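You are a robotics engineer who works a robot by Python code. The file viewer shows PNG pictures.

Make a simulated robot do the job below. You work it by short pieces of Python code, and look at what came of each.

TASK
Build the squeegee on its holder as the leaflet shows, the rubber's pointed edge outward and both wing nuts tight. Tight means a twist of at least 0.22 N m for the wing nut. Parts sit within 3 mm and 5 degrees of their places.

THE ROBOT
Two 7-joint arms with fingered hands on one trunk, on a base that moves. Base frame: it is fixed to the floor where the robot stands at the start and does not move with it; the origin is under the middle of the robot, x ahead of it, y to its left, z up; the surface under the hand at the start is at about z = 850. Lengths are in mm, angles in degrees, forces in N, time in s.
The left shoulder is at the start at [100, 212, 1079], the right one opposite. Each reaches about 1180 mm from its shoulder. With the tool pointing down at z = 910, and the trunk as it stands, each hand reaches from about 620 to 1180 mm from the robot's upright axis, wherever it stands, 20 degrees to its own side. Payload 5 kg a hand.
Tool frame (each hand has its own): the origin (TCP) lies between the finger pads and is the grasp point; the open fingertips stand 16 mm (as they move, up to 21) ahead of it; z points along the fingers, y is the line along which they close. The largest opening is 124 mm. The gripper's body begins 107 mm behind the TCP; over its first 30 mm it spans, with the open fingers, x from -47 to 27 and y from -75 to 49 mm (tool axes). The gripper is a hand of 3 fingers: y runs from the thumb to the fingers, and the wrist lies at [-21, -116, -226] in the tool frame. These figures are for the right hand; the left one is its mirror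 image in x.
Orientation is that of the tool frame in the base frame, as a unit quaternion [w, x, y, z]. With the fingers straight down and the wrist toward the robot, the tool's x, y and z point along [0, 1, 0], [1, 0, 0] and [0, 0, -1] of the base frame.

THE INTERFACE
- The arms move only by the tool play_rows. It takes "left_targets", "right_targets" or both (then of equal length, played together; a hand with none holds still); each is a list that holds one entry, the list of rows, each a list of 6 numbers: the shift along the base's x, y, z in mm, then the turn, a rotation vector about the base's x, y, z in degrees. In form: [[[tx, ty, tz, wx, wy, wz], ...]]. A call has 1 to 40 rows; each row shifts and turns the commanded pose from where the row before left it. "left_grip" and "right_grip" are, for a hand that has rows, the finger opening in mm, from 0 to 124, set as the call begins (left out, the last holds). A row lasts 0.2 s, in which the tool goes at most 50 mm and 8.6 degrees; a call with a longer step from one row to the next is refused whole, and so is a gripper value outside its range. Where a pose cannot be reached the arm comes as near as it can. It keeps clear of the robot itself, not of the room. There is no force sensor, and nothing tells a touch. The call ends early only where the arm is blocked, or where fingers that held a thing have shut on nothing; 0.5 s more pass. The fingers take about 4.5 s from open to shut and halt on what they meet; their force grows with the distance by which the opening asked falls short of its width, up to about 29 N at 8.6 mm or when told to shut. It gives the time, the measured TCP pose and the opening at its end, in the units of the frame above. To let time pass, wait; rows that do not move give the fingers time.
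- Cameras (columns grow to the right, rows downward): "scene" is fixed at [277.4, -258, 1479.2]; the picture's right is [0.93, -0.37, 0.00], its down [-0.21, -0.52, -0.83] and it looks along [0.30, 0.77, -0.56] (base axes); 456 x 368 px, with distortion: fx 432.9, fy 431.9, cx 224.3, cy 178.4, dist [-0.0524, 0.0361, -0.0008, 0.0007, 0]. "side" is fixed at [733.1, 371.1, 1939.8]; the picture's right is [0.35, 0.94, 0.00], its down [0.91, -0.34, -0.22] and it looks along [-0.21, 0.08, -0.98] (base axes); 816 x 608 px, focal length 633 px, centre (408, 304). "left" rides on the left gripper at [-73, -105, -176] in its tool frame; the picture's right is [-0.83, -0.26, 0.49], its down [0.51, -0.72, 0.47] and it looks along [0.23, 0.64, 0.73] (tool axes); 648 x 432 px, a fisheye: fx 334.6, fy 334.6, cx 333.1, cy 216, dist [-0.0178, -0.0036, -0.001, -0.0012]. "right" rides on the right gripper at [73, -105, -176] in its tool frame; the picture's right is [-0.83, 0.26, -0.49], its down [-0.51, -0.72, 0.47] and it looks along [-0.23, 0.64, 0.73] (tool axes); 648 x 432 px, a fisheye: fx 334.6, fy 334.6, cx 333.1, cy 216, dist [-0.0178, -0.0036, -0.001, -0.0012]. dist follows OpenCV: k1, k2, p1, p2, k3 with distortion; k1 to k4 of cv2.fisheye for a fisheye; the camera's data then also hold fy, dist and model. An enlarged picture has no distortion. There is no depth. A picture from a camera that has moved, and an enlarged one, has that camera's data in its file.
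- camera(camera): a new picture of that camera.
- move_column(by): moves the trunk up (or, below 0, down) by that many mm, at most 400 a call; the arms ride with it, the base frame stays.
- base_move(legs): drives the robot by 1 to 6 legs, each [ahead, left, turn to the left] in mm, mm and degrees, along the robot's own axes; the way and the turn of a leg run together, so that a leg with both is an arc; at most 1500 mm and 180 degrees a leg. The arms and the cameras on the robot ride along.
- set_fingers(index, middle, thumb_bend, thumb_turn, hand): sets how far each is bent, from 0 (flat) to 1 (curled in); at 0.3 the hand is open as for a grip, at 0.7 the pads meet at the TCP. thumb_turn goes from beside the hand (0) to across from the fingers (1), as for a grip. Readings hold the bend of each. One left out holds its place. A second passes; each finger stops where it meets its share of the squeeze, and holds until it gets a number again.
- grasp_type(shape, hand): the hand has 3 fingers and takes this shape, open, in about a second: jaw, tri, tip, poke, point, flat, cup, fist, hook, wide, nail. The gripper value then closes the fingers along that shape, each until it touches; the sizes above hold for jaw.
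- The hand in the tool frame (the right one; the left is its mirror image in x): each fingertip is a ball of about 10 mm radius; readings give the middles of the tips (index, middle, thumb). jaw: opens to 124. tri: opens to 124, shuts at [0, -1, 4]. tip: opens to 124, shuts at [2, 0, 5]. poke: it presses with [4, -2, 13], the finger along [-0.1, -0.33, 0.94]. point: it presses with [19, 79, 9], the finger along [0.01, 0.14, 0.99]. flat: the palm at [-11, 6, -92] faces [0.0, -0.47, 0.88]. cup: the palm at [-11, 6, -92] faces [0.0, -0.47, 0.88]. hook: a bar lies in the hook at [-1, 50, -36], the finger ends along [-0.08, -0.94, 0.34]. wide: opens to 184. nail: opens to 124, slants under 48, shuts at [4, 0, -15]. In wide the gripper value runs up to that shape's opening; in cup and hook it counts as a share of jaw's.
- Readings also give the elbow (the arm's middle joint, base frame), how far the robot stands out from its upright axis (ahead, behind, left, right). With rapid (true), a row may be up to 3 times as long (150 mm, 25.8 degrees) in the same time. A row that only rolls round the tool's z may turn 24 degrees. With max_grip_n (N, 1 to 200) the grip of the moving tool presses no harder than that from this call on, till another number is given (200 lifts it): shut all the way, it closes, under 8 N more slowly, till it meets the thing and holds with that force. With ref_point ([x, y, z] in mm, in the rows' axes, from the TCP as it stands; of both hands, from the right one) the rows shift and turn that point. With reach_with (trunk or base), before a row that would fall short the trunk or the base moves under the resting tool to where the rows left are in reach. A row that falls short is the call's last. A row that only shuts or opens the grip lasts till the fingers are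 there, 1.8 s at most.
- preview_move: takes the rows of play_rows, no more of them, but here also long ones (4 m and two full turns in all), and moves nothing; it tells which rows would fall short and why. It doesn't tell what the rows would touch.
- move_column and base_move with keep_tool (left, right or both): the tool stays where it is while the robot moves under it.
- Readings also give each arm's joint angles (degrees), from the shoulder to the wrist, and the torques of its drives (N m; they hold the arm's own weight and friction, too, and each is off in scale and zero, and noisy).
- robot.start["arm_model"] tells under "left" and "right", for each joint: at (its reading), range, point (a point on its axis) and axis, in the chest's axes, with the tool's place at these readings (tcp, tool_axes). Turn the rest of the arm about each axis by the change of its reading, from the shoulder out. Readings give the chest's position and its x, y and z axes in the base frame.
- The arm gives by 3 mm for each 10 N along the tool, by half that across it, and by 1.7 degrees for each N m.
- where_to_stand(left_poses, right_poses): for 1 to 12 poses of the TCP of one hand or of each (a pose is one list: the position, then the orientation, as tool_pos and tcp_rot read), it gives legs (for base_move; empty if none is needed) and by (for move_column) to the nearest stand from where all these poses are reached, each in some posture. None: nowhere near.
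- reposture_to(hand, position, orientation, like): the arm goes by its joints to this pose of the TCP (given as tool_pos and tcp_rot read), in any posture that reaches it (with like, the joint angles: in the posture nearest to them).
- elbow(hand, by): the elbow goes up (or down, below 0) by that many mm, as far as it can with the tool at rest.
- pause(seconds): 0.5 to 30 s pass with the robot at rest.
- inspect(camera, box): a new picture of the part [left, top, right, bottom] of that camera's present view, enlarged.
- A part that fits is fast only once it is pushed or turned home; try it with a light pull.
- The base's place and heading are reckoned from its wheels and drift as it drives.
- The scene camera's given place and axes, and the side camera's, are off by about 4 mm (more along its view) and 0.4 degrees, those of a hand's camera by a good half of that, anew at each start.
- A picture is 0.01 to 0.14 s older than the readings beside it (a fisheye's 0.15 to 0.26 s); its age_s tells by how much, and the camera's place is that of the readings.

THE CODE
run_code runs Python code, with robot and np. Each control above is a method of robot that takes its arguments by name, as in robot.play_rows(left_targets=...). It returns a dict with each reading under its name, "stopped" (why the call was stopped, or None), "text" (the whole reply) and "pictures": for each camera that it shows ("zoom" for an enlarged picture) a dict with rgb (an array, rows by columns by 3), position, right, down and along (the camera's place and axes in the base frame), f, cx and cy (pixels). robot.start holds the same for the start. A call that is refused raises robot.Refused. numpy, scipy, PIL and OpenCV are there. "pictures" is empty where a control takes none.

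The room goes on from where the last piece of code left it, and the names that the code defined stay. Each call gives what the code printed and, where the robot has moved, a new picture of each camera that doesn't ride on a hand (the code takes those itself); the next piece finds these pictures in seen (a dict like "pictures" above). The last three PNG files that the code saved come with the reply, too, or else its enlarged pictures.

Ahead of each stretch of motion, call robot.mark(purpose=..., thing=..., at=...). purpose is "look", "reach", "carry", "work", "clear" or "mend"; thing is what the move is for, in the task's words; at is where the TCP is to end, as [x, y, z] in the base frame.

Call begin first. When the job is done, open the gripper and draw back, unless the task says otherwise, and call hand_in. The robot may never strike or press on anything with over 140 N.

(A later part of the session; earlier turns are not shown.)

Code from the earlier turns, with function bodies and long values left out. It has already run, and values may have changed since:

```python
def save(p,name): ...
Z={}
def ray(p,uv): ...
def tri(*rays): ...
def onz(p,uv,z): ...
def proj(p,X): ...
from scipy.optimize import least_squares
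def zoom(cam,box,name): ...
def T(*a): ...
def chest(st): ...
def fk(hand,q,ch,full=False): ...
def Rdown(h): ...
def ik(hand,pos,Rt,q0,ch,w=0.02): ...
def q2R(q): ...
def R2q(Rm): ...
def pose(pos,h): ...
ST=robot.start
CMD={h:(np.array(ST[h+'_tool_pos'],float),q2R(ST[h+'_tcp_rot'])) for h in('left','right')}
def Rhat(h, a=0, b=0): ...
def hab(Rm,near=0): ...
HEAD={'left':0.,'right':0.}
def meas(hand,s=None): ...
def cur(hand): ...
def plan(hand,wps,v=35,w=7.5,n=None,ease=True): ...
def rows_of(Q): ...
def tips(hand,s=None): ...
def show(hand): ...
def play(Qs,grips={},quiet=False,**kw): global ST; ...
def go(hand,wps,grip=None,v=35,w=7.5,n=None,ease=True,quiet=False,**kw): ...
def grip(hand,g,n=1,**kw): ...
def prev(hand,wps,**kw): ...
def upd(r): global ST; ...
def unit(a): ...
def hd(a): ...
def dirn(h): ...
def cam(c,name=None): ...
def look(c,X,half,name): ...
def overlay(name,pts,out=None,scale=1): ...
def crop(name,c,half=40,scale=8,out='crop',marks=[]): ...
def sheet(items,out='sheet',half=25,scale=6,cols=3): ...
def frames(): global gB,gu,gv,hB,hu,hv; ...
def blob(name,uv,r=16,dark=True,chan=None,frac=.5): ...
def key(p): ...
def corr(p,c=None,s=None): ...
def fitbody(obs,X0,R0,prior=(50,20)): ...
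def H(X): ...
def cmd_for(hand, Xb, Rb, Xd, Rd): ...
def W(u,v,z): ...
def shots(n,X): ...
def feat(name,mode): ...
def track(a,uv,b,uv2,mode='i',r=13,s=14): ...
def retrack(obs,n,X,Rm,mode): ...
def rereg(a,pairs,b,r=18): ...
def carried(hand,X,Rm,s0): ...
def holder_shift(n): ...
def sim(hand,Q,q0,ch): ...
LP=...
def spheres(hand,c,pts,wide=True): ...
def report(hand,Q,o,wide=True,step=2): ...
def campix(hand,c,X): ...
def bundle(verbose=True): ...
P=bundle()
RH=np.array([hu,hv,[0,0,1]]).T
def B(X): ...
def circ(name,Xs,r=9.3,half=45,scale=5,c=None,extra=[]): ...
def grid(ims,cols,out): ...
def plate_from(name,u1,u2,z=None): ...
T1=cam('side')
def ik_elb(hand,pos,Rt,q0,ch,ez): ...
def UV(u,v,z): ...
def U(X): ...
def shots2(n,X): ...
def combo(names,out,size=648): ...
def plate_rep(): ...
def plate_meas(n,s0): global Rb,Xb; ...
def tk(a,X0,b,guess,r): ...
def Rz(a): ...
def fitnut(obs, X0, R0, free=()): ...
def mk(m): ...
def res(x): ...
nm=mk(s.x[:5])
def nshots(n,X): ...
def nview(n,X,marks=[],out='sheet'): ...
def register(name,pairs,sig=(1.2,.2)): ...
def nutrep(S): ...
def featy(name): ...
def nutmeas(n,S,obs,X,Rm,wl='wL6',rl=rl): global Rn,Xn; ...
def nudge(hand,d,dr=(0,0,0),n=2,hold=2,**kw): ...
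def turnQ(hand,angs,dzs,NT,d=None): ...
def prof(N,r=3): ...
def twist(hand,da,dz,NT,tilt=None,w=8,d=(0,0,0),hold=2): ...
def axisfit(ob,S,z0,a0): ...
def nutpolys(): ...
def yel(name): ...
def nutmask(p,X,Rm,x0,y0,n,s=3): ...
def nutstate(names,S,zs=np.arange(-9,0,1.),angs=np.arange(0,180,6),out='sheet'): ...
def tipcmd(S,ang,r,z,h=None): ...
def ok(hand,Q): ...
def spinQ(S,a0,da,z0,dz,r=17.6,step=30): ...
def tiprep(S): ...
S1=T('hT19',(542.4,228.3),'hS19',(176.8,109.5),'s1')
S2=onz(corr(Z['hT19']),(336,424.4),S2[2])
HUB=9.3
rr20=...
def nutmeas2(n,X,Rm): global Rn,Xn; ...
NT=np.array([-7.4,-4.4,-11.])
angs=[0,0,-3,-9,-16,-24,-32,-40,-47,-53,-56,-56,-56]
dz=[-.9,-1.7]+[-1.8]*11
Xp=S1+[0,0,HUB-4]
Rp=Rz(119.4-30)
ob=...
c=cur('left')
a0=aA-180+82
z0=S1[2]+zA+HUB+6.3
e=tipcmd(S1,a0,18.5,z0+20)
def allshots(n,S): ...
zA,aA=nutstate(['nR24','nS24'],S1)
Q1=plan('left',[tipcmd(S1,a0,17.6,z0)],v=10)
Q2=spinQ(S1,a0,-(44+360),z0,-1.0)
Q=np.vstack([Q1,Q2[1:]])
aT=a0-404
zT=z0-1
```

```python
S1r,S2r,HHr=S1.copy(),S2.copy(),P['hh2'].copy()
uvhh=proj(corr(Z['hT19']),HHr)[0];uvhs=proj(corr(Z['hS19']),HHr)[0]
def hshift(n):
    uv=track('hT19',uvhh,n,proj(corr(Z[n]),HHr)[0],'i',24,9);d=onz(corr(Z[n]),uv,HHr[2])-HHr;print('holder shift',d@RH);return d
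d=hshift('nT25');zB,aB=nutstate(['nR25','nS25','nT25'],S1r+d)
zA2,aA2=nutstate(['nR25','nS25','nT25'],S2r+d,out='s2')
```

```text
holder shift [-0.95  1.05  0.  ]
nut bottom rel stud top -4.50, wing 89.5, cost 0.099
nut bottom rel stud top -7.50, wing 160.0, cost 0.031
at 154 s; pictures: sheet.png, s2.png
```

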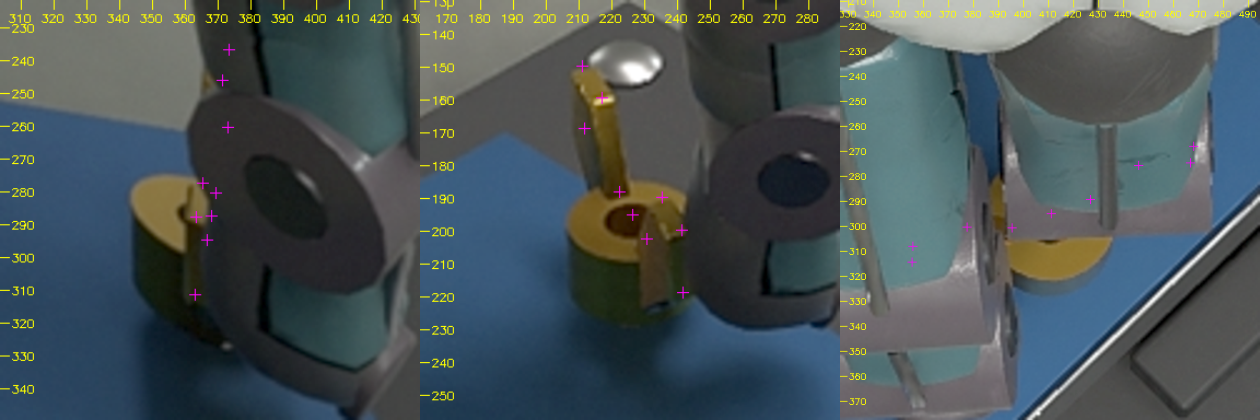

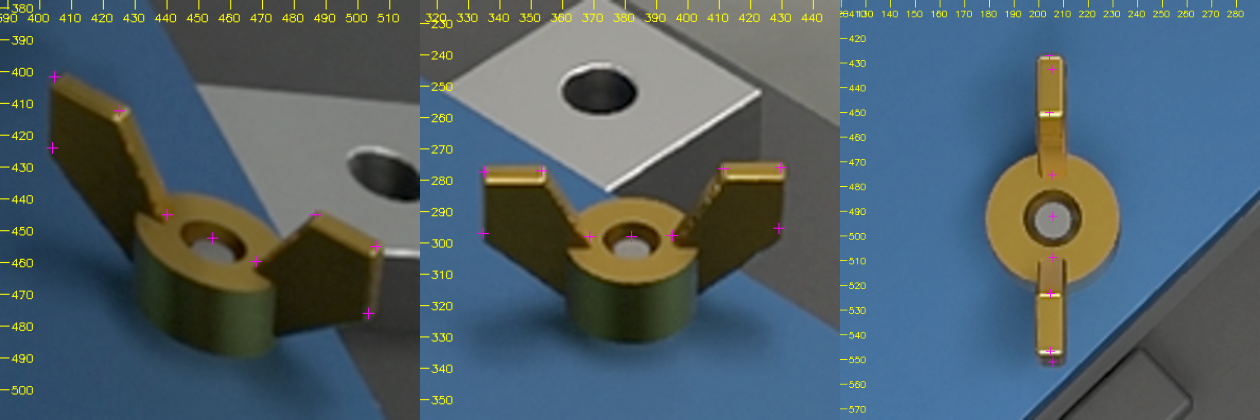

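```python
S1c=S1r+d/2
Q=spinQ(S1c,aT,-1008,zT,-2.6);Q[0]=cur('left');print(len(Q)-1);ok('left',Q)
robot.mark(purpose='work',thing='second wing nut',at=Q[-1][:3].tolist())
play({'left':Q});aT-=1008;zT-=2.6;tiprep(S1c)
allshots(26,S1r)
try:d=hshift('nT26')
except Exception as ex:print(ex)
zB,aB=nutstate(['nR26','nS26'],S1r+d)
```

```text
37
left t 161.4 meas [502.5 494.6 907.9] [-22.43   0.16  -0.03] cmd [503.36 494.7  908.36 -22.     0.     0.  ] gap 90.8 stopped None
  tips [[1.0, 57.4, 4.1], [12.8, -4.4, -57.1], [-0.1, -56.4, 3.8]] bend [0.39, 0.93, 0.41, 0.99]
  q [-23.9, 70.5, 75.0, 128.8, 91.8, -69.4, -1.7] tau [6.16, 16.72, 15.05, 2.62, 0.71, 1.81, 0.24] elbow [-5.7, 674.0, 1009.8] chest [83.0, 0.9, 1091.2]
tip r,ang,z 16.504517804152606 11.069413196502145 903.1512298201759 cmd ang 11.923207006384246
nR26 shot [-0.02 -0.01 -0.02  0.   -0.01 -0.  ] res [-0. -0.]
holder shift [-0.32 -0.16  0.  ]
nut bottom rel stud top -7.50, wing 158.0, cost 0.022
at 162 s; pictures: scene, side, nS26.png, nT26.png, sheet.png
```

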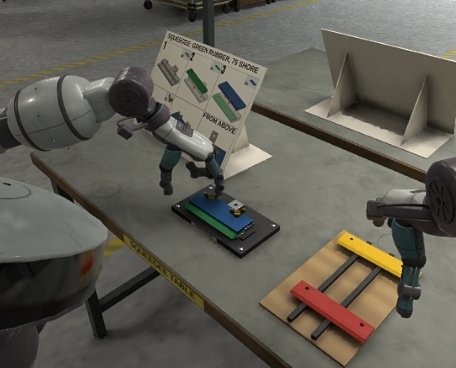

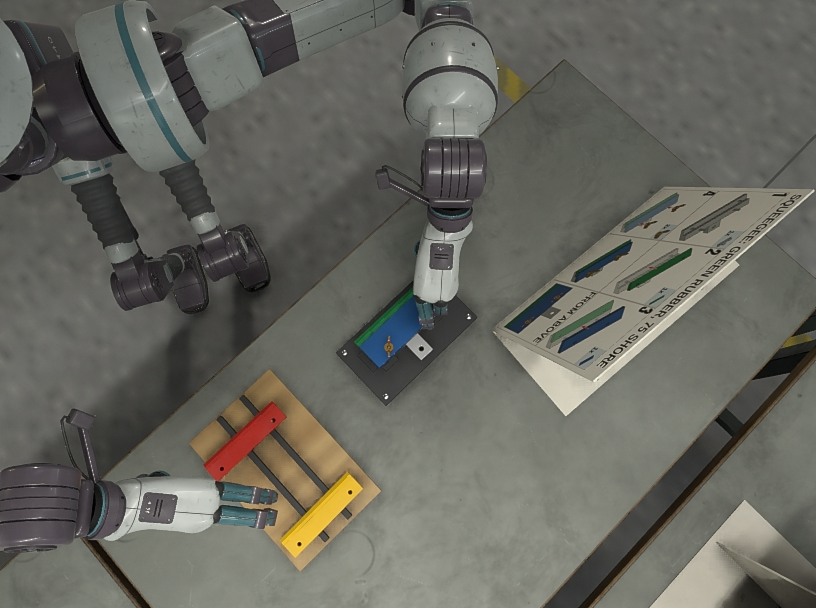

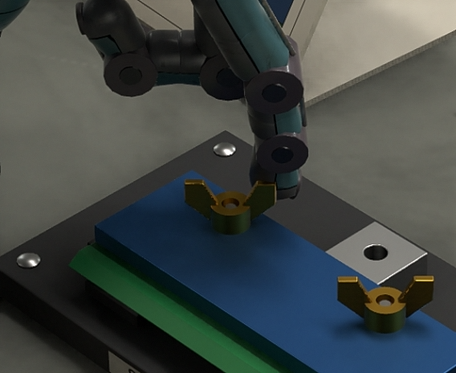

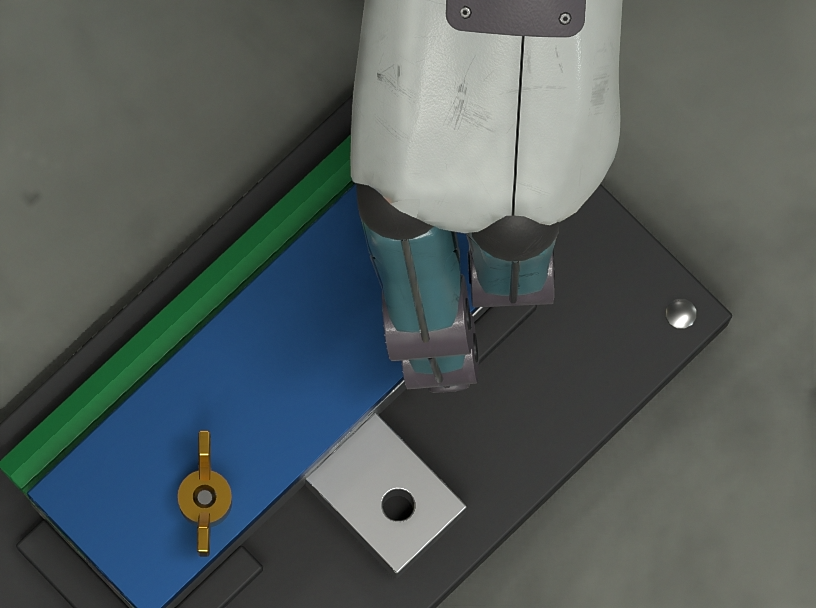

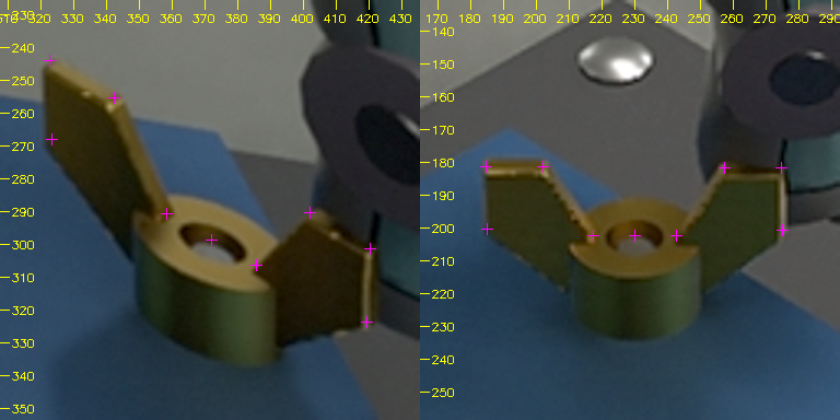

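```python
for c in([330,690,1000,-20],[330,690,1000,-35],[340,680,1020,-10]):print(c,campix('left',c,[S1,S2]))
c=cur('left')
QL=prev('left',[c+np.r_[dirn(68)[:2]*3,26,0,0,0],[c[0]-40,c[1]+45,975,-22],[325,700,1005,-20]],v=35)
oL=sim('left',QL,ST['left_joint angles'],chest(ST));report('left',QL,oL,step=4)
for hh in(68,248):
    QR=prev('right',[[590,350,975,60+(hh-60)*.8],[S1[0]+4,S1[1]-10,950,hh],[S1[0],S1[1],907,hh]],v=35,w=8)
    Qt=np.vstack([QR,[[S1[0],S1[1],907,hh-a,0,0] for a in range(10,160,10)]])
    o=sim('right',Qt,ST['right_joint angles'],chest(ST));report('right',Qt,o,wide=False,step=4)
    SL=spheres('left',QL[-1],oL[-1][2])
    print('to left arm',[round(min(np.linalg.norm(p-q)-r-s for p,r in spheres('right',cc,oo[2],False) for q,s in SL)) for cc,oo in list(zip(Qt,o))[-15::2]])
```

```text
[330, 690, 1000, -20] ([[400.0, 93.0], [416.0, 58.0]], array([ 206.36,  657.31, 1176.  ]))
[330, 690, 1000, -35] ([[349.0, 112.0], [358.0, 78.0]], array([ 202.12,  690.43, 1176.  ]))
[340, 680, 1020, -10] ([[439.0, 104.0], [461.0, 68.0]], array([ 223.92,  626.34, 1196.  ]))
12 rows: every row is in reach
left fingertips at the last pose, as now bent (base frame): [[378.0, 680.0, 1000.0], [325.0, 713.0, 1061.0], [272.0, 719.0, 1001.0]]
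0 [503. 495. 908. -22.] q [-24.  71.  75. 129.  92. -69.  -1.] e 0.0 elb [  -5.  676. 1009.] leaf 104 0
4 [467. 536. 973. -22.] q [-20.  68.  83. 126.  99. -80.  -6.] e 0.0 elb [-20. 670. 996.] leaf 105 0
8 [385. 627. 999. -21.] q [-19.  60.  92. 119. 103. -92. -18.] e 0.0 elb [-70. 646. 962.] leaf 143 0
12 [ 325.  700. 1005.  -20.] q [-18.  57.  96. 111. 104. -98. -27.] e 0.0 elb [-94. 632. 949.] leaf 174 0
16 rows: every row is in reach
right fingertips at the last pose, as now bent (base frame): [[562.0, 557.0, 917.0], [585.0, 549.0, 916.0], [503.0, 384.0, 917.0]]
0 [690.  80. 995.  60.] q [143.  34. -92. 108.  94. -56.  18.] e 0.0 elb [ 500. -447. 1195.] leaf 462 0
4 [659. 173. 992.  63.] q [143.  24. -93. 107.  92. -55.  24.] e 0.0 elb [ 532. -373. 1210.] leaf 365 0
8 [612. 295. 981.  65.] q [144.  10. -93. 102.  88. -54.  32.] e 0.0 elb [ 555. -261. 1220.] leaf 241 0
12 [561. 415. 966.  67.] q [144.  -4. -93.  94.  86. -54.  37.] e 0.0 elb [ 553. -142. 1220.] leaf 131 0
16 [536. 470. 907.  68.] q [141. -11. -96.  90.  81. -51.  41.] e 0.0 elb [ 547.  -83. 1192.] leaf 73 0
20 [536. 470. 907.  28.] q [148. -18. -99.  90.  72. -70.  88.] e 0.0 elb [ 515.  -28. 1234.] leaf 83 0
24 [536. 470. 907. -12.] q [ 136.  -23.  -90.   84.   66. -100.  116.] e 18.1 elb [ 519.    9. 1150.] leaf 110 0
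28 [536. 470. 907. -52.] q [ 137.  -23.  -90.   80.   82. -105.  150.] e 57.4 elb [ 518.    9. 1160.] leaf 115 2
31 [536. 470. 907. -82.] q [ 138.  -23.  -91.   73.   98. -104.  172.] e 75.8 elb [ 516.    9. 1167.] leaf 84 8
to left arm [164, 149, 105, 68, 51, 63, 45, 49]
27 rows: right hand would fall short: row 20, 21, 22, 23, 24, 25 (row 20: joint 2, 6 at its end (1 is at the shoulder); short by 9.0 mm and 4.0 degrees; no clear posture reaches the last pose from here; it does with the base 141.0 mm ahead and 141.0 to the left; with reach_with the robot looks for a place from which the rows are in reach)
right fingertips at the last pose, as now bent (base frame): [[511.0, 383.0, 917.0], [488.0, 392.0, 916.0], [570.0, 556.0, 917.0]]
0 [690.  80. 995.  60.] q [143.  34. -92. 108.  94. -56.  18.] e 0.0 elb [ 500. -447. 1195.] leaf 462 0
4 [684. 106. 994.  84.] q [137.  30. -86. 101. 109. -61. -13.] e 0.0 elb [ 525. -417. 1158.] leaf 427 0
8 [668. 153. 992. 116.] q [131.  19. -80.  89. 121. -76. -46.] e 0.0 elb [ 560. -336. 1124.] leaf 379 0
12 [645. 212. 988. 148.] q [130.   6. -78.  76. 126. -93. -72.] e 0.0 elb [ 577. -225. 1114.] leaf 336 0
16 [618. 280. 982. 180.] q [ 131.   -9.  -78.   62.  126. -110.  -98.] e 0.0 elb [ 564.  -98. 1120.] leaf 276 7
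20 [589. 353. 975. 212.] q [ 142.  -23.  -96.   51.  135. -115. -133.] e 7.0 elb [ 510.    9. 1192.] leaf 158 7
24 [549. 440. 961. 244.] q [ 142.  -23.  -90.   64.  119. -108. -155.] e 61.6 elb [ 510.    9. 1193.] leaf 115 8
28 [536. 470. 907. 238.] q [ 136.  -23.  -90.   65.  117. -101. -148.] e 75.5 elb [ 520.    9. 1149.] leaf 82 8
32 [536. 470. 907. 198.] q [ 133.  -23.  -90.   58.  129.  -93. -114.] e 49.7 elb [ 522.    9. 1130.] leaf 70 7
36 [536. 470. 907. 158.] q [132. -23. -90.  55. 132. -83. -81.] e 7.3 elb [ 523.    9. 1121.] leaf 122 0
40 [536. 470. 907. 118.] q [139. -14. -97.  73. 128. -54. -41.] e 0.0 elb [ 545.  -59. 1171.] leaf 95 0
42 [536. 470. 907.  98.] q [ 148.  -13. -105.   82.  124.  -38.  -15.] e 0.0 elb [ 530.  -70. 1237.] leaf 83 0
to left arm [109, 146, 152, 143, 137, 135, 138, 144]
at 162 s; pictures: scene, side
```

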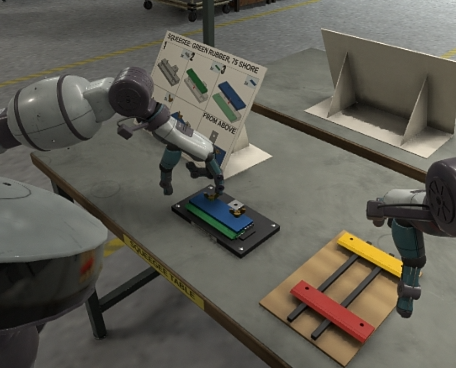

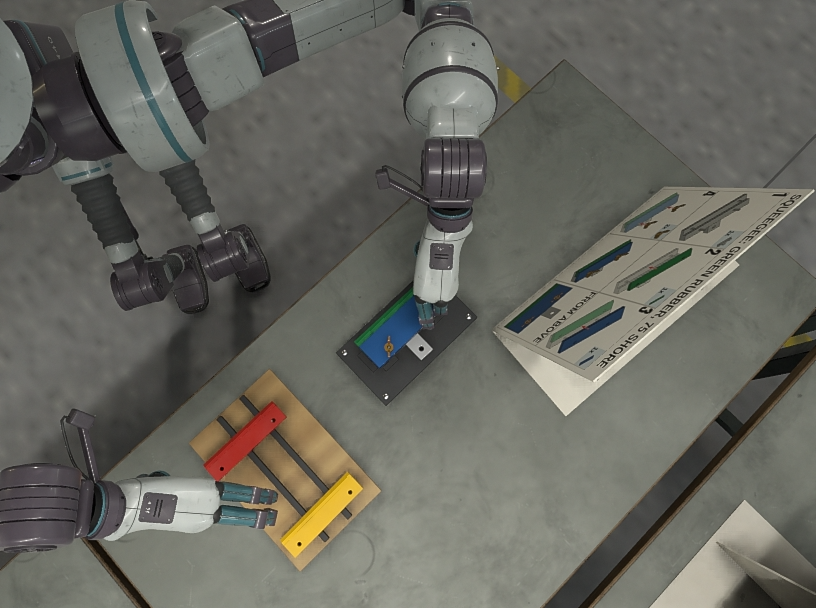

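```python
for turn in(18,23):
    Rt=Rz(turn);cc,CC=chest(ST);ch2=(Rt@cc,Rt@CC)
    cr=cur('right');cr2=np.r_[Rt@cr[:3],cr[3]+turn,0,0];cl=cur('left');cl2=np.r_[Rt@(cl[:3]+[-10,25,70]),cl[3]+turn,0,0]
    oL=sim('left',[cl2],ST['left_joint angles'],ch2);SL=spheres('left',cl2,oL[0][2]);print(turn,'left at',cl2,'right at',cr2,campix('left',cl2,[S1,S2]))
    for S in(S2,S1):
        Qt=np.array([cr2]+[[S[0],S[1],907,68-a,0,0] for a in range(0,170,10)])
        o=sim('right',Qt,ST['right_joint angles'],ch2);report('right',Qt,o,wide=False,step=4)
        print('to left arm',[round(min(np.linalg.norm(p-q)-r-s for p,r in spheres('right',c_,oo[2],False) for q,s in SL)) for c_,oo in list(zip(Qt,o))[::2]])
print(ST['stands out'],ST['robot x, y, heading'])
for uv in[(190,290),(255,262),(140,280)]:print(onz(corr(T1),uv,100))
```

```text
18 left at [308.61 646.72 978.36  -4.     0.     0.  ] right at [631.51 289.31 995.    78.     0.     0.  ] ([[419.0, 82.0], [448.0, 47.0]], array([ 198.78,  581.22, 1154.36]))
0 [632. 289. 995.  78.] q [143.  34. -92. 108.  94. -56.  18.] e 0.0 elb [ 614. -270. 1195.] leaf 245 0
4 [568. 397. 907.  38.] q [140.  15. -97. 110.  64. -74.  82.] e 0.0 elb [ 623. -110. 1188.] leaf 141 0
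8 [568. 397. 907.  -2.] q [142.   5. -98. 104.  70. -97. 117.] e 0.0 elb [ 602.  -31. 1200.] leaf 171 0
12 [568. 397. 907. -42.] q [ 139.   -3.  -97.   90.   85. -115.  149.] e 0.0 elb [ 582.   33. 1182.] leaf 151 8
16 [568. 397. 907. -82.] q [ 156.  -14. -121.   75.  126. -103.  172.] e 0.0 elb [ 500.   95. 1288.] leaf 102 8
17 [568. 397. 907. -92.] q [ 162.  -20. -132.   71.  142.  -98.  172.] e 0.0 elb [ 455.  123. 1318.] leaf 103 8
to left arm [339, 228, 201, 159, 128, 117, 125, 111, 117]
0 [632. 289. 995.  78.] q [143.  34. -92. 108.  94. -56.  18.] e 0.0 elb [ 614. -270. 1195.] leaf 245 0
4 [536. 470. 907.  38.] q [141.   5. -98. 103.  66. -74.  84.] e 0.0 elb [ 604.  -31. 1196.] leaf 78 0
8 [536. 470. 907.  -2.] q [142.  -5. -98.  95.  73. -97. 118.] e 0.0 elb [ 571.   43. 1205.] leaf 103 0
12 [536. 470. 907. -42.] q [ 140.  -13.  -98.   79.   86. -114.  147.] e 0.0 elb [ 540.  104. 1182.] leaf 122 2
16 [536. 470. 907. -82.] q [ 151.  -22. -117.   62.  124. -109.  172.] e 0.0 elb [ 472.  154. 1245.] leaf 84 8
17 [536. 470. 907. -92.] q [ 155.  -23. -124.   60.  136. -105.  172.] e 15.7 elb [ 461.  154. 1265.] leaf 73 8
to left arm [339, 153, 126, 85, 53, 46, 58, 47, 58]
23 left at [251.07 671.15 978.36   1.     0.     0.  ] right at [603.89 343.24 995.    83.     0.     0.  ] ([[431.0, 54.0], [460.0, 25.0]], array([ 147.36,  596.33, 1154.36]))
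0 [604. 343. 995.  83.] q [143.  34. -92. 108.  94. -56.  18.] e 0.0 elb [ 635. -216. 1195.] leaf 194 0
4 [568. 397. 907.  38.] q [140.  21. -97. 114.  64. -76.  84.] e 0.0 elb [ 640. -105. 1182.] leaf 141 0
8 [568. 397. 907.  -2.] q [ 141.   11.  -98.  107.   70. -100.  119.] e 0.0 elb [ 621.  -25. 1194.] leaf 171 0
12 [568. 397. 907. -42.] q [ 140.    3.  -98.   94.   86. -115.  151.] e 0.0 elb [ 599.   39. 1187.] leaf 151 8
16 [568. 397. 907. -82.] q [ 159.  -10. -127.   79.  131.  -99.  172.] e 0.0 elb [ 500.  106. 1315.] leaf 102 8
17 [568. 397. 907. -92.] q [ 165.  -16. -137.   76.  145.  -95.  172.] e 0.0 elb [ 457.  133. 1339.] leaf 103 8
to left arm [339, 289, 246, 207, 182, 177, 174, 165, 176]
0 [604. 343. 995.  83.] q [143.  34. -92. 108.  94. -56.  18.] e 0.0 elb [ 635. -216. 1195.] leaf 194 0
4 [536. 470. 907.  38.] q [140.  11. -98. 106.  65. -76.  86.] e 0.0 elb [ 622.  -25. 1190.] leaf 78 0
8 [536. 470. 907.  -2.] q [141.   1. -98.  98.  72. -99. 120.] e 0.0 elb [ 591.   50. 1198.] leaf 103 0
12 [536. 470. 907. -42.] q [ 140.   -7.  -98.   83.   87. -115.  150.] e 0.0 elb [ 560.  109. 1183.] leaf 122 2
16 [536. 470. 907. -82.] q [ 155.  -18. -124.   67.  131. -104.  172.] e 0.0 elb [ 471.  164. 1278.] leaf 84 8
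17 [536. 470. 907. -92.] q [ 160.  -23. -135.   64.  147. -100.  172.] e 2.6 elb [ 433.  183. 1299.] leaf 73 8
to left arm [339, 211, 167, 129, 105, 106, 103, 98, 113]
[769.0, 298.0, 753.0, 521.0] [1.6, 0.8, -0.0]
[ 69.33 -82.48 100.  ]
[ 54.2  126.39 100.  ]
[ -13.42 -214.91  100.  ]
at 162 s; pictures: none, as the robot has not moved
```

```python
turn=20;Rt=Rz(turn);cc,CC=chest(ST);ch2=(Rt@cc,Rt@CC)
c=cur('left');e=np.array([490,515,1015,-24,0,0.]);cl2=np.r_[Rt@e[:3],e[3]+turn,0,0]
oL=sim('left',[cl2],ST['left_joint angles'],ch2);SL=spheres('left',cl2,oL[0][2]);print(cl2,campix('left',cl2,[S1,S2]))
Qt=np.array([[S1[0],S1[1],907,68-a,0,0] for a in range(0,160,10)]);o=sim('right',Qt,ST['right_joint angles'],ch2)
dm=min(min(np.linalg.norm(p-q)-r-s for p,r in spheres('right',c_,oo[2],False) for q,s in SL) for c_,oo in zip(Qt,o));print('arm to arm',dm);assert dm>50
for a in range(0,21,5):
    ce=np.r_[Rz(a)@e[:3],e[3]+a,0,0];print(a,round(min(np.linalg.norm(LP-p,axis=1).min()-r for p,r in spheres('left',ce,None))),end='; ')
QL=plan('left',[c+np.r_[dirn(68)[:2]*3,26,0,0,0],e],v=30);ok('left',QL)
robot.mark(purpose='clear',thing='second wing nut',at=cl2[:3].tolist())
play({'left':QL})
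robot.mark(purpose='reach',thing='wing nut',at=[float(S2[0]),float(S2[1]),907.])
sb=ST;upd(robot.base_move(legs=[[0,0,turn]]));print(ST['stopped'],ST['robot x, y, heading'])
for h in('left','right'):
    HEAD[h]+=turn;CMD[h]=meas(h);show(h)
    print(robot.preview_move(**{h+'_targets':[[[0,0,0,0,0,0]]]})['text'],tips(h))
```

```text
[ 284.31  651.53 1015.     -4.      0.      0.  ] ([[421.0, 93.0], [448.0, 59.0]], array([ 174.47,  586.03, 1191.  ]))
arm to arm 42.155415677975554
Traceback (most recent call last):
  File "code94", line 6, in <module>
    dm=min(min(np.linalg.norm(p-q)-r-s for p,r in spheres('right',c_,oo[2],False) for q,s in SL) for c_,oo in zip(Qt,o));print('arm to arm',dm);assert dm>50
                                                                                                                                                       ^^^^^
AssertionError
at 162 s; pictures: none, as the robot has not moved
```

```python
e=np.array([478,560,1010,-28,0,0.]);cl2=np.r_[Rt@e[:3],e[3]+turn,0,0]
oL=sim('left',[cl2],ST['left_joint angles'],ch2);SL=spheres('left',cl2,oL[0][2]);print(cl2,campix('left',cl2,[S1,S2]))
dm=min(min(np.linalg.norm(p-q)-r-s for p,r in spheres('right',c_,oo[2],False) for q,s in SL) for c_,oo in zip(Qt,o));print('arm to arm',dm);assert dm>50
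for a in range(0,21,5):
    ce=np.r_[Rz(a)@e[:3],e[3]+a,0,0];dl=min(np.linalg.norm(LP-p,axis=1).min()-r for p,r in spheres('left',ce,None));print(a,round(dl),end='; ');assert dl>40
QL=plan('left',[c+np.r_[dirn(68)[:2]*3,26,0,0,0],e],v=30);ok('left',QL)
robot.mark(purpose='clear',thing='second wing nut',at=cl2[:3].tolist())
play({'left':QL})
robot.mark(purpose='reach',thing='wing nut',at=[float(S2[0]),float(S2[1]),907.])
sb=ST;upd(robot.base_move(legs=[[0,0,turn]]));print(ST['stopped'],ST['robot x, y, heading'])
for h in('left','right'):
    HEAD[h]+=turn;CMD[h]=meas(h);show(h)
    print(robot.preview_move(**{h+'_targets':[[[0,0,0,0,0,0]]]})['text'],tips(h))
```

```text
[ 257.64  689.71 1010.     -8.      0.      0.  ] ([[415.0, 72.0], [438.0, 43.0]], array([ 143.5 ,  632.04, 1186.  ]))
arm to arm 82.16172156632501
0 108; 5 124; 10 153; 15 187; 20 225; left t 163.3 meas [ 477.2  559.1 1007.9] [-28.41   0.26   0.02] cmd [ 478.  560. 1010.  -28.    0.    0.] gap 91.0 stopped None
  tips [[-0.5, 54.6, 4.8], [12.8, -4.4, -57.1], [-0.1, -56.4, 3.8]] bend [0.4, 0.93, 0.41, 0.99]
  q [-18.8, 71.8, 85.6, 118.6, 104.4, -84.5, -14.1] tau [5.66, 19.92, 14.86, 0.55, 0.33, 1.43, 0.28] elbow [6.1, 676.4, 1010.7] chest [85.6, 0.3, 1089.7]
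None [1.0, -1.4, 19.6]
left t 164.9 meas [ 262.5  685.4 1008.8] [-8.6   0.34  0.14] cmd [ 262.5   685.4  1008.8    -8.6     0.34    0.14] gap 91.0 stopped None
  tips [[-0.5, 54.6, 4.8], [12.8, -4.4, -57.1], [-0.1, -56.4, 3.8]] bend [0.4, 0.93, 0.41, 0.99]
  q [-18.8, 71.8, 85.6, 118.6, 104.4, -84.5, -14.0] tau [5.42, 20.08, 15.14, 0.13, 0.29, 1.38, 0.23] elbow [-218.8, 640.8, 1009.4] chest [80.6, 27.6, 1090.6]
every row is in reach
left fingertips at the last pose, as now bent (base frame): [[318.0, 678.0, 1003.0], [262.0, 700.0, 1066.0], [208.0, 695.0, 1005.0]] [[ 316.38  676.76 1003.68]
 [ 260.37  698.53 1065.96]
 [ 206.7   693.75 1005.33]]
right t 164.9 meas [624.7 306.2 995.8] [79.45 -0.11  0.01] cmd [624.7  306.2  995.8   79.45  -0.11   0.01] gap 162.9 stopped None
  tips [[9.5, 89.2, -8.9], [-16.4, 91.0, -7.4], [-1.3, -92.0, -9.2]] bend [0.22, 0.22, 0.0, 1.0]
  q [143.1, 33.7, -92.3, 108.6, 94.4, -56.5, 18.1] tau [42.06, -3.65, 20.47, -6.71, -0.05, 1.61, -0.8] elbow [624.4, -253.8, 1195.4] chest [80.6, 27.6, 1090.6]
every row is in reach
right fingertips at the last pose, as now bent (base frame): [[631.0, 397.0, 1005.0], [656.0, 393.0, 1004.0], [607.0, 216.0, 1005.0]] [[ 631.7   395.61 1004.88]
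 [ 657.49  392.64 1003.38]
 [ 609.12  215.5  1004.82]]
at 165 s; pictures: scene, side
```

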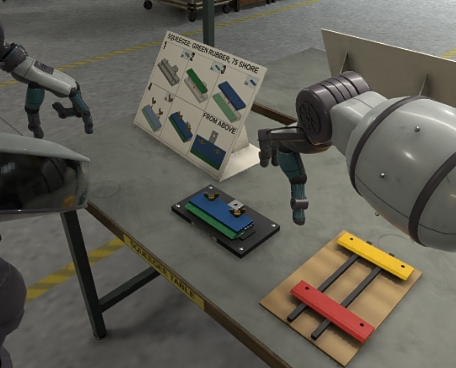

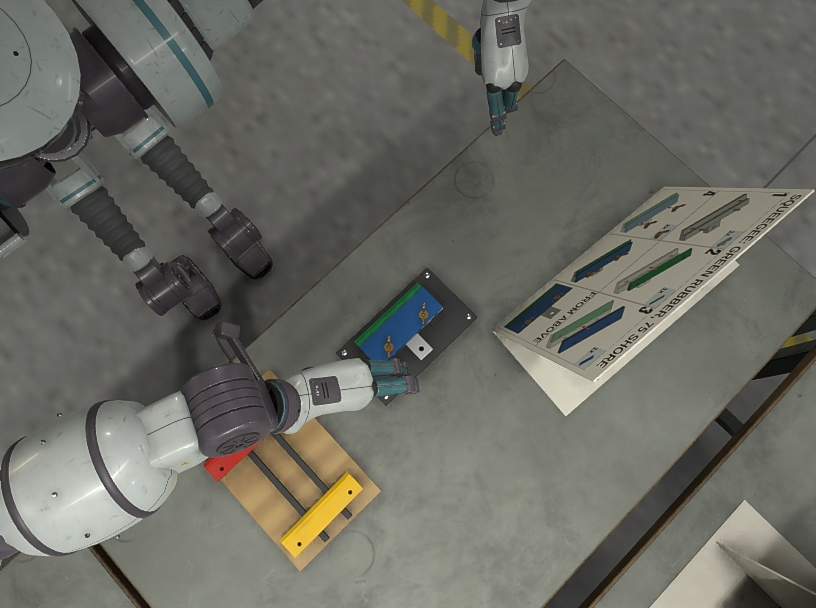

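```python
import inspect as _i
Xm=(S1r+S2r)/2
print(S1r,S2r,cur('right'),cur('left'))
look('side',Xm,68,'fT0'); look('scene',Xm,50,'fS0')
cam('right','fRfull'); cam('left','fLfull')
print({k:np.round(v,1) for k,v in P.items()})
overlay('fRfull',list(P.values()),'o1',2)
overlay('fLfull',list(P.values()),'o2',2)
overlay('fT0',list(P.values()),'o3',1)
print(ST['text'])
```

```text
[536.42 470.28 895.84] [568.25 396.89 895.74] [624.7  306.2  995.8   79.45  -0.11   0.01] [ 262.5   685.4  1008.8    -8.6     0.34    0.14]
{'g1': array([674.4, 223.2, 873.2]), 'g2': array([719. , 120.5, 873.3]), 'gc1': array([657.7, 236.5, 873.2]), 'gc2': array([717.4,  99. , 873.2]), 'gt2': array([751. , 113.9, 869.2]), 'gt1': array([691.2, 250.9, 869.1]), 'y1': array([764.7, 257.4, 873.2]), 'r1': array([612.2, 176.2, 873.2]), 'b1': array([859.4, 584. , 857.1]), 'b2': array([881.3, 507.1, 857.1]), 'bc1': array([837.5, 613.7, 857. ]), 'bc2': array([884.9, 627.2, 857. ]), 'bc3': array([925.9, 483.6, 856.9]), 'bc4': array([878.4, 470. , 857. ]), 'bb4': array([878.7, 470.1, 849.4]), 'bb1': array([837.7, 614. , 849.4]), 'p1': array([507.4, 475.8, 878.3]), 'p2': array([551.9, 373.2, 878.3]), 's1': array([535.5, 470.8, 895. ]), 's2': array([567.4, 397.4, 895.1]), 'lc1': array([488.1, 487.9, 871.5]), 'lc2': array([547.8, 350.9, 871.5]), 'hc1': array([510.4, 497.6, 879.2]), 'hc2': array([533.6, 507.8, 879.3]), 'hc3': array([592.9, 370.4, 879.2]), 'hc4': array([569.9, 360.8, 879.3]), 'hh': array([585.5, 448.9, 875.8]), 'rv': array([560.9, 546. , 864.8]), 'n1': array([374.2, 745.3, 859.6]), 'n2': array([479.2, 564.8, 859.6]), 'y2': array([811.3, 155.4, 873.2]), 'rvFL': array([466.3, 504.9, 864.7]), 'rvFR': array([545.2, 323.5, 864.7]), 'jFL': array([451.8, 510.4, 862.5]), 'jFR': array([540. , 309.3, 862.5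]), 'Li': array([865.3, 639.9, 890.2]), 'Lm': array([841.9, 634.3, 889.5]), 'wa': array([468.9, 577.9, 868.8]), 'wb': array([490. , 552. , 868.9]), 'pFL': array([488. , 487.8, 887.9]), 'pBL': array([533.6, 507.4, 887.9]), 'pBR': array([593.9, 369.9, 887.8]), 'pFR': array([548.4, 350.2, 887.6]), 'hh2': array([586.3, 448.4, 875.7]), 'rvBR': array([639.9, 364.5, 864.8]), 'va': array([357.4, 744.9, 868.8]), 'vb': array([391. , 745.9, 868.8]), 'S1': array([536.4, 470.3, 895.8]), 'S2': array([568.2, 396.9, 895.7])}
time: 164.9
left_tool_pos: [262.5, 685.4, 1008.8]
left_tcp_rot: [-0.003, 0.758, 0.652, -0.001]
left_finger_gap: 91.0
left_shape: nail
left_bend: [0.4, 0.93, 0.41, 0.99]
left_fingertips: [[-0.5, 54.6, 4.8], [12.8, -4.4, -57.1], [-0.1, -56.4, 3.8]]
left_joint angles: [-18.8, 71.8, 85.6, 118.6, 104.4, -84.5, -14.0]
left_joint torques: [5.42, 20.08, 15.14, 0.13, 0.29, 1.38, 0.23]
left_elbow: [-218.8, 640.8, 1009.4]
right_tool_pos: [624.7, 306.2, 995.8]
right_tcp_rot: [0.0, 0.092, 0.996, 0.001]
right_finger_gap: 162.9
right_shape: wide
right_bend: [0.22, 0.22, 0.0, 1.0]
right_fingertips: [[9.5, 89.2, -8.9], [-16.4, 91.0, -7.4], [-1.3, -92.0, -9.2]]
right_joint angles: [143.1, 33.7, -92.3, 108.6, 94.4, -56.5, 18.1]
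right_joint torques: [42.06, -3.65, 20.47, -6.71, -0.05, 1.61, -0.8]
right_elbow: [624.4, -253.8, 1195.4]
trunk travel left (down, up): [-267.0, 297.0]
robot x, y, heading: [1.0, -1.4, 19.6]
stands out: [769.0, 298.0, 767.0, 522.0]
chest position: [80.6, 27.6, 1090.6]
chest axes: [[0.7565, 0.2692, -0.596], [-0.3349, 0.9423, 0.0006], [0.5618, 0.1991, 0.803]]
at 165 s; pictures: o1.png, o2.png, o3.png
```

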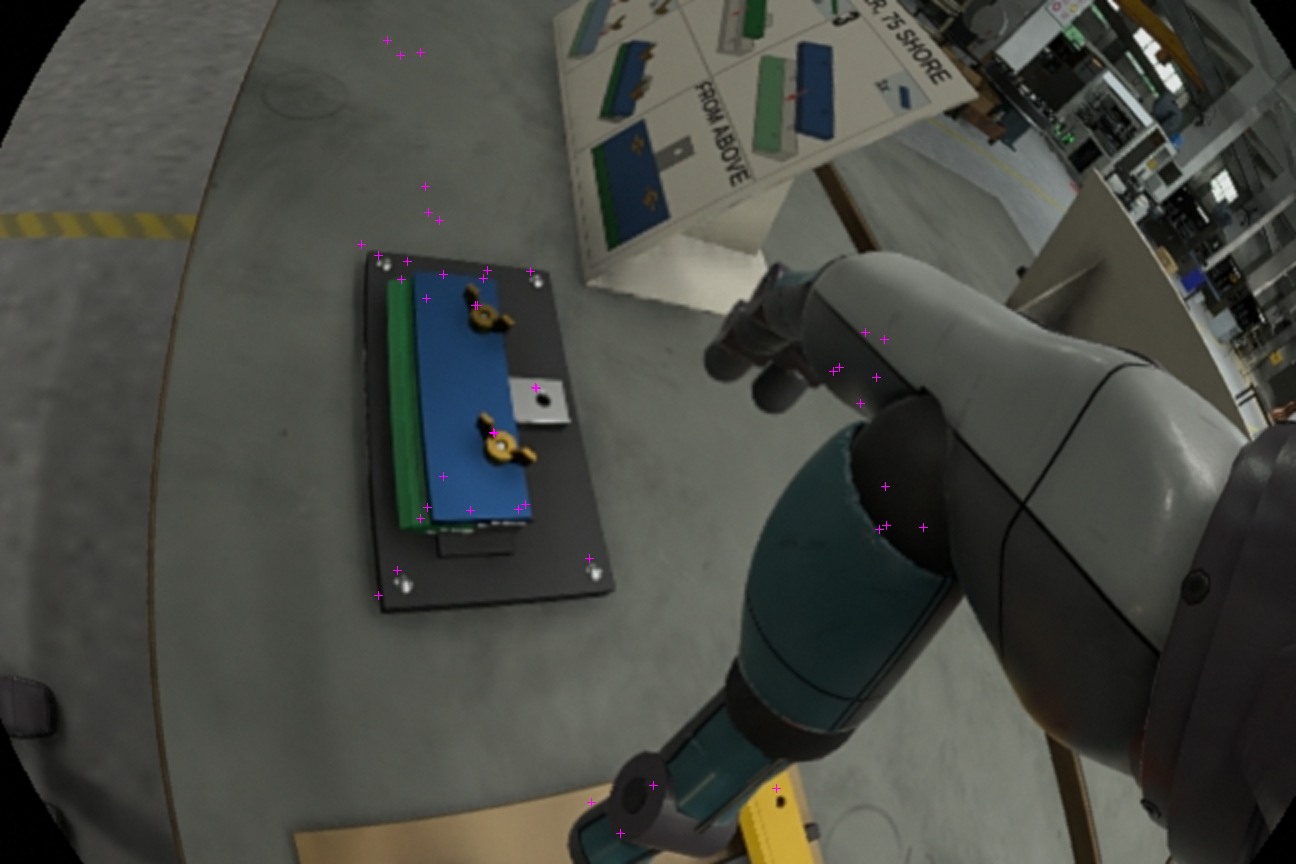

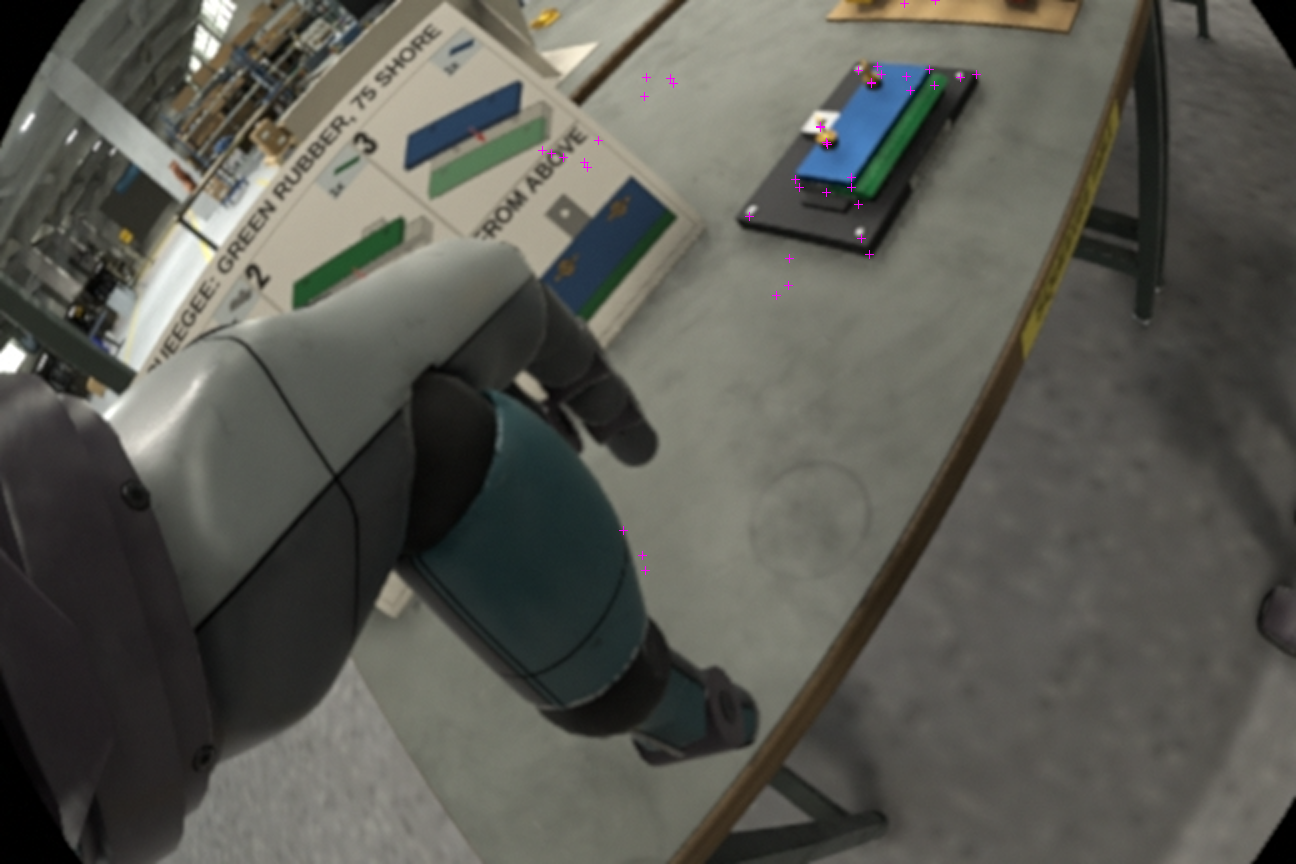

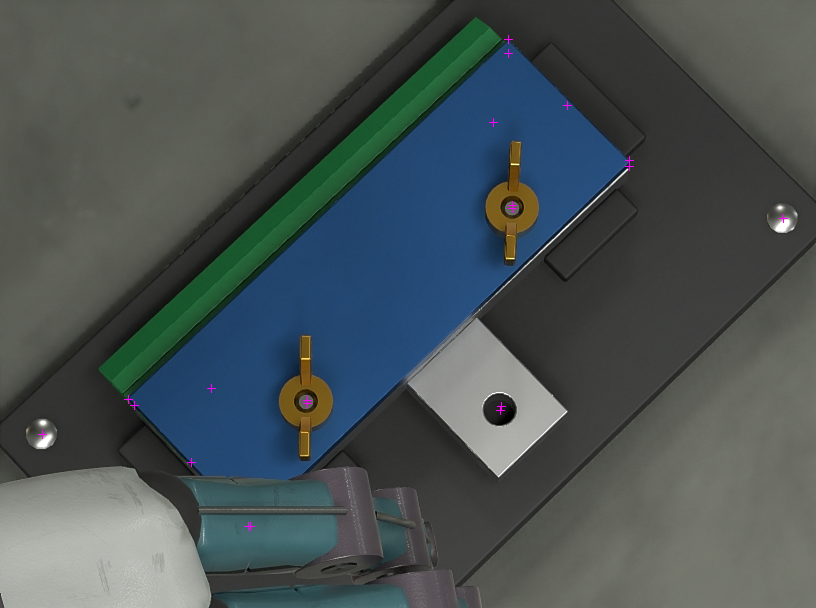

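```python
zoom('right',[150,110,350,310],'fR1'); zoom('left',[360,10,500,150],'fL1')
for k in('fR1','fL1'):
    print(k,Z[k]['rgb'].shape,{n:np.round(proj(corr(Z[k]),P[n])[0],1) for n in['rv','rvFL','rvFR','rvBR','S1','S2','hh2']})
```

```text
fR1 (648, 648, 3) {'rv': array([400.1, 112.2]), 'rvFL': array([155.4,  73. ]), 'rvFR': array([193.3, 551.8]), 'rvBR': array([487.3, 522.2]), 'S1': array([322.1, 160.1]), 'S2': array([352.3, 345.4]), 'hh2': array([413.2, 282.3])}
fL1 (648, 648, 3) {'rv': array([ 68.6, 500. ]), 'rvFL': array([261.9, 530.8]), 'rvFR': array([499.4, 173.7]), 'rvBR': array([285.7, 190.6]), 'S1': array([210.6, 352.8]), 'S2': array([307.6, 213.8]), 'hh2': array([201.4, 321.3])}
at 165 s; pictures: fR1.png, fL1.png
```

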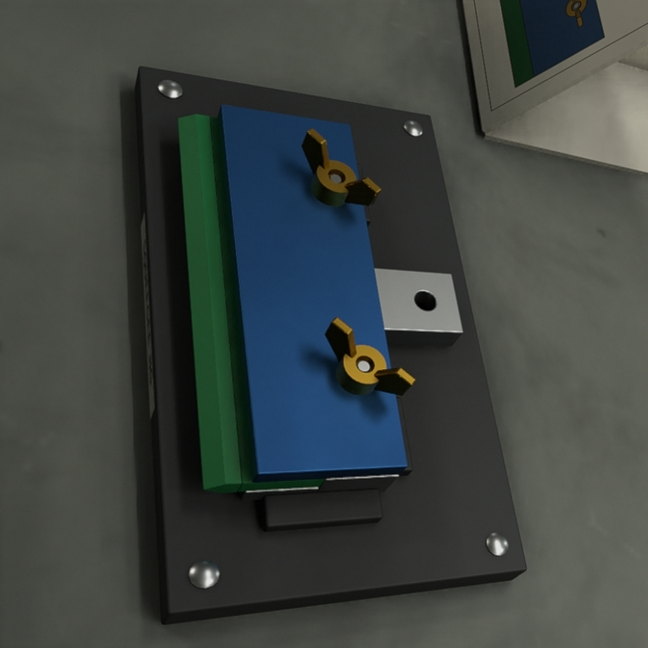

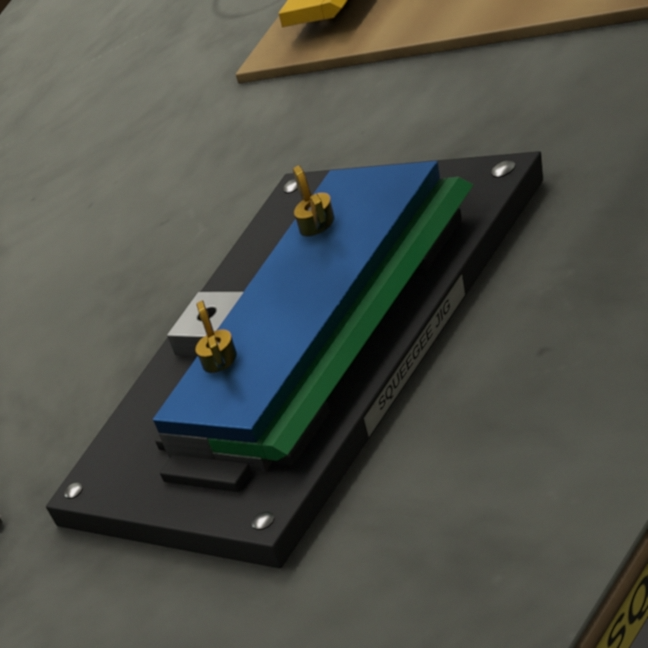

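```python
obsR=[('rv',(413.3,128.7)),('rvFL',(170.3,89)),('rvFR',(204,574.5)),('rvBR',(497.3,544)),('S1',(335.6,178.7)),('S2',(363.6,366.6)),('hh2',(425.5,300))]
obsL=[('rv',(73.3,490.5)),('rvFL',(262.5,521.5)),('rvFR',(503.3,168.7)),('rvBR',(291.5,186.5))]
sheet([('fR1',uv) for n,uv in obsR]+[('fL1',uv) for n,uv in obsL],cols=4,half=20,scale=6)
def W2R(X,w):return (np.atleast_2d(X)-Xm)@Rz(w[2]).T+Xm+[w[0],w[1],0]
def fitw(L):
    def res(x):
        r=[]
        for i,(k,ob) in enumerate(L):
            s=x[3+6*i:9+6*i];p=corr(Z[k],None,s)
            r+=[((proj(p,W2R([P[n] for n,uv in ob],x[:3]))-np.array([uv for n,uv in ob]))/.7).ravel(),s[:3]/.8,s[3:]/.15]
        return np.concatenate(r)
    s=least_squares(res,np.zeros(3+6*len(L)));print(np.round(s.x,2),np.round(s.fun,1));return s.x
fitw([('fR1',obsR)]);fitw([('fL1',obsL)]);w=fitw([('fR1',obsR),('fL1',obsL)])
```

```text
[ 6.55 -6.27 -0.71  0.15 -0.14 -0.22 -0.05 -0.02 -0.02] [-0.  -0.4 -0.7  0.5 -0.9 -0.6  0.5 -0.1  0.1 -0.2  1.3 -0.5 -0.1  1.5
  0.2 -0.2 -0.3 -0.4 -0.1 -0.1]
[ 6.19 -5.36 -0.61 -0.21 -0.2  -0.31  0.2  -0.09 -0.08] [-0.7  0.5  0.6 -0.2 -0.4  0.7  0.3 -1.3 -0.3 -0.2 -0.4  1.4 -0.6 -0.5]
[ 6.27 -5.99 -0.67  0.06 -0.32 -0.13 -0.03 -0.04 -0.04 -0.11 -0.39 -0.28
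  0.24 -0.07 -0.04] [-0.  -0.4 -0.7  0.5 -0.9 -0.6  0.5 -0.2  0.1 -0.2  1.3 -0.5 -0.1  1.5
  0.1 -0.4 -0.2 -0.2 -0.3 -0.3 -0.6  0.4  0.5 -0.3 -0.4  0.8  0.4 -1.2
 -0.1 -0.5 -0.3  1.6 -0.5 -0.3]
at 165 s; pictures: sheet.png
```

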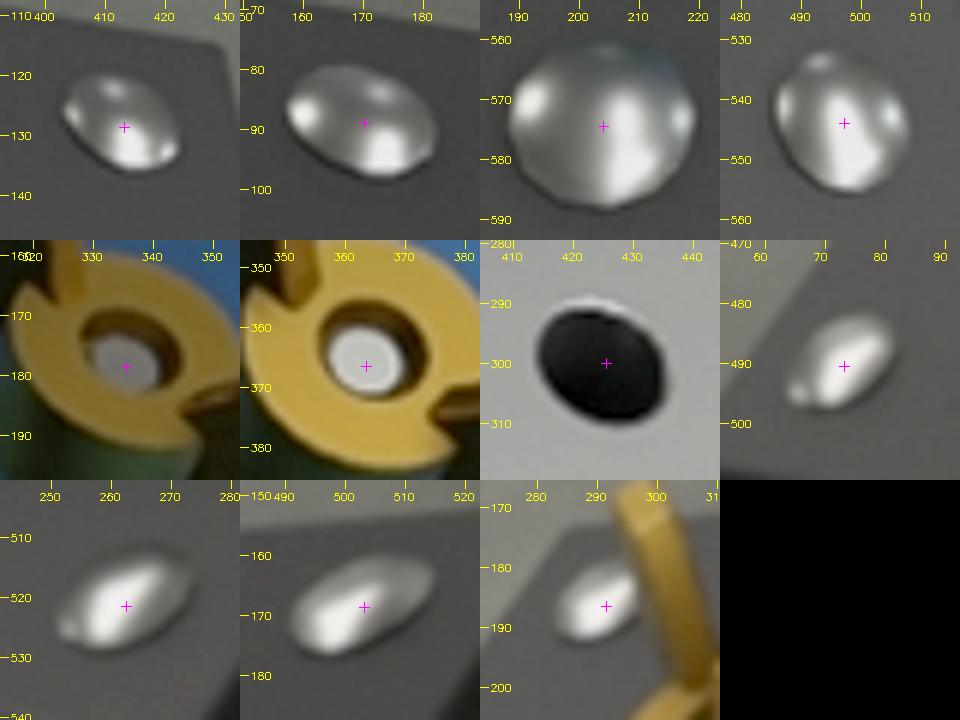

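```python
WW=np.array([6.5,-6.25,-0.70])
def w2r(X):return W2R(X,WW)[0]
def r2w(X):return (np.array(X,float)-Xm-[WW[0],WW[1],0])@Rz(WW[2])+Xm
def fixp(p):
    if p['cam'] in('left','right') and not p.get('fixed'):
        p['position']=r2w(p['position'])
        for k in('right','down','along'):p[k]=np.array(p[k],float)@Rz(WW[2])
        p['fixed']=True
    return p
_cam0,_zoom0=cam,zoom
def cam(c,name=None):return fixp(_cam0(c,name))
def zoom(c,box,name):return fixp(_zoom0(c,box,name))
fixp(Z['fR1']);fixp(Z['fL1'])
register('fR1',obsR);register('fL1',obsL)
print(nm,HUB)
print(nutstate(['fR1','fL1','fT0'],S1r,out='s1'));print(nutstate(['fR1','fL1','fT0'],S2r,out='s2'))
NTj=np.array([-7,-.5,5.])
def gp(S,h,z=903.7,NT=NTj):
    X=w2r(S);X[2]=z;return np.r_[X-Rhat(h,0,0)@NT,h,0,0]
g=gp(S2r,66);print(g,Rhat(66,0,0))
Q=plan('right',[g+[12,-18,50,2,0,0],g+[0,0,22,0,0,0]],n=22);ok('right',Q);print(np.round(Q[::3],1))
```

```text
fR1 shot [ 0.22 -0.42 -0.32 -0.09 -0.04 -0.04] res [ 0.03 -0.31 -0.43  0.34 -0.6  -0.4   0.25 -0.08  0.09 -0.08  0.88 -0.22
 -0.1   1.06]
fL1 shot [ 0.06 -0.45 -0.21  0.27 -0.1  -0.02] res [-0.36  0.35  0.35 -0.26 -0.31  0.52  0.32 -0.75]
{'c': (0, 0, 0), 'ao': (np.float64(16.704188282092026), 0, np.float64(9.59675480193148)), 'bo': (np.float64(-16.704188282092026), 0, np.float64(9.59675480193148)), 'ai': (np.float64(10.209465061160762), 0, np.float64(9.59675480193148)), 'bi': (np.float64(-10.209465061160762), 0, np.float64(9.59675480193148)), 'al': (np.float64(16.704188282092026), 0, np.float64(0.8247453258467223)), 'bl': (np.float64(-16.704188282092026), 0, np.float64(0.8247453258467223)), 'ar': (np.float64(4.725342467144553), 0, 0), 'br': (np.float64(-4.725342467144553), 0, 0)} 9.3
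nut bottom rel stud top -6.70, wing 156.5, cost 0.036
(np.float64(-6.7), np.float64(156.5))
nut bottom rel stud top -6.70, wing 159.5, cost 0.039
(np.float64(-6.7), np.float64(159.5))
[568.1  393.76 908.7   66.     0.     0.  ] [[-0.91  0.41  0.  ]
 [ 0.41  0.91  0.  ]
 [ 0.    0.   -1.  ]]
[[624.7 306.2 995.8  79.4  -0.1   0. ]
 [618.  316.8 993.7  77.5  -0.1   0. ]
 [608.1 332.3 988.5  74.7  -0.1   0. ]
 [598.7 347.1 980.9  72.2  -0.    0. ]
 [589.7 361.  971.4  70.   -0.    0. ]
 [581.2 374.  960.3  68.2  -0.    0. ]
 [573.9 385.1 946.7  66.9   0.    0. ]
 [568.7 392.9 932.5  66.1   0.    0. ]]
at 165 s; pictures: scene, side, s1.png, s2.png
```

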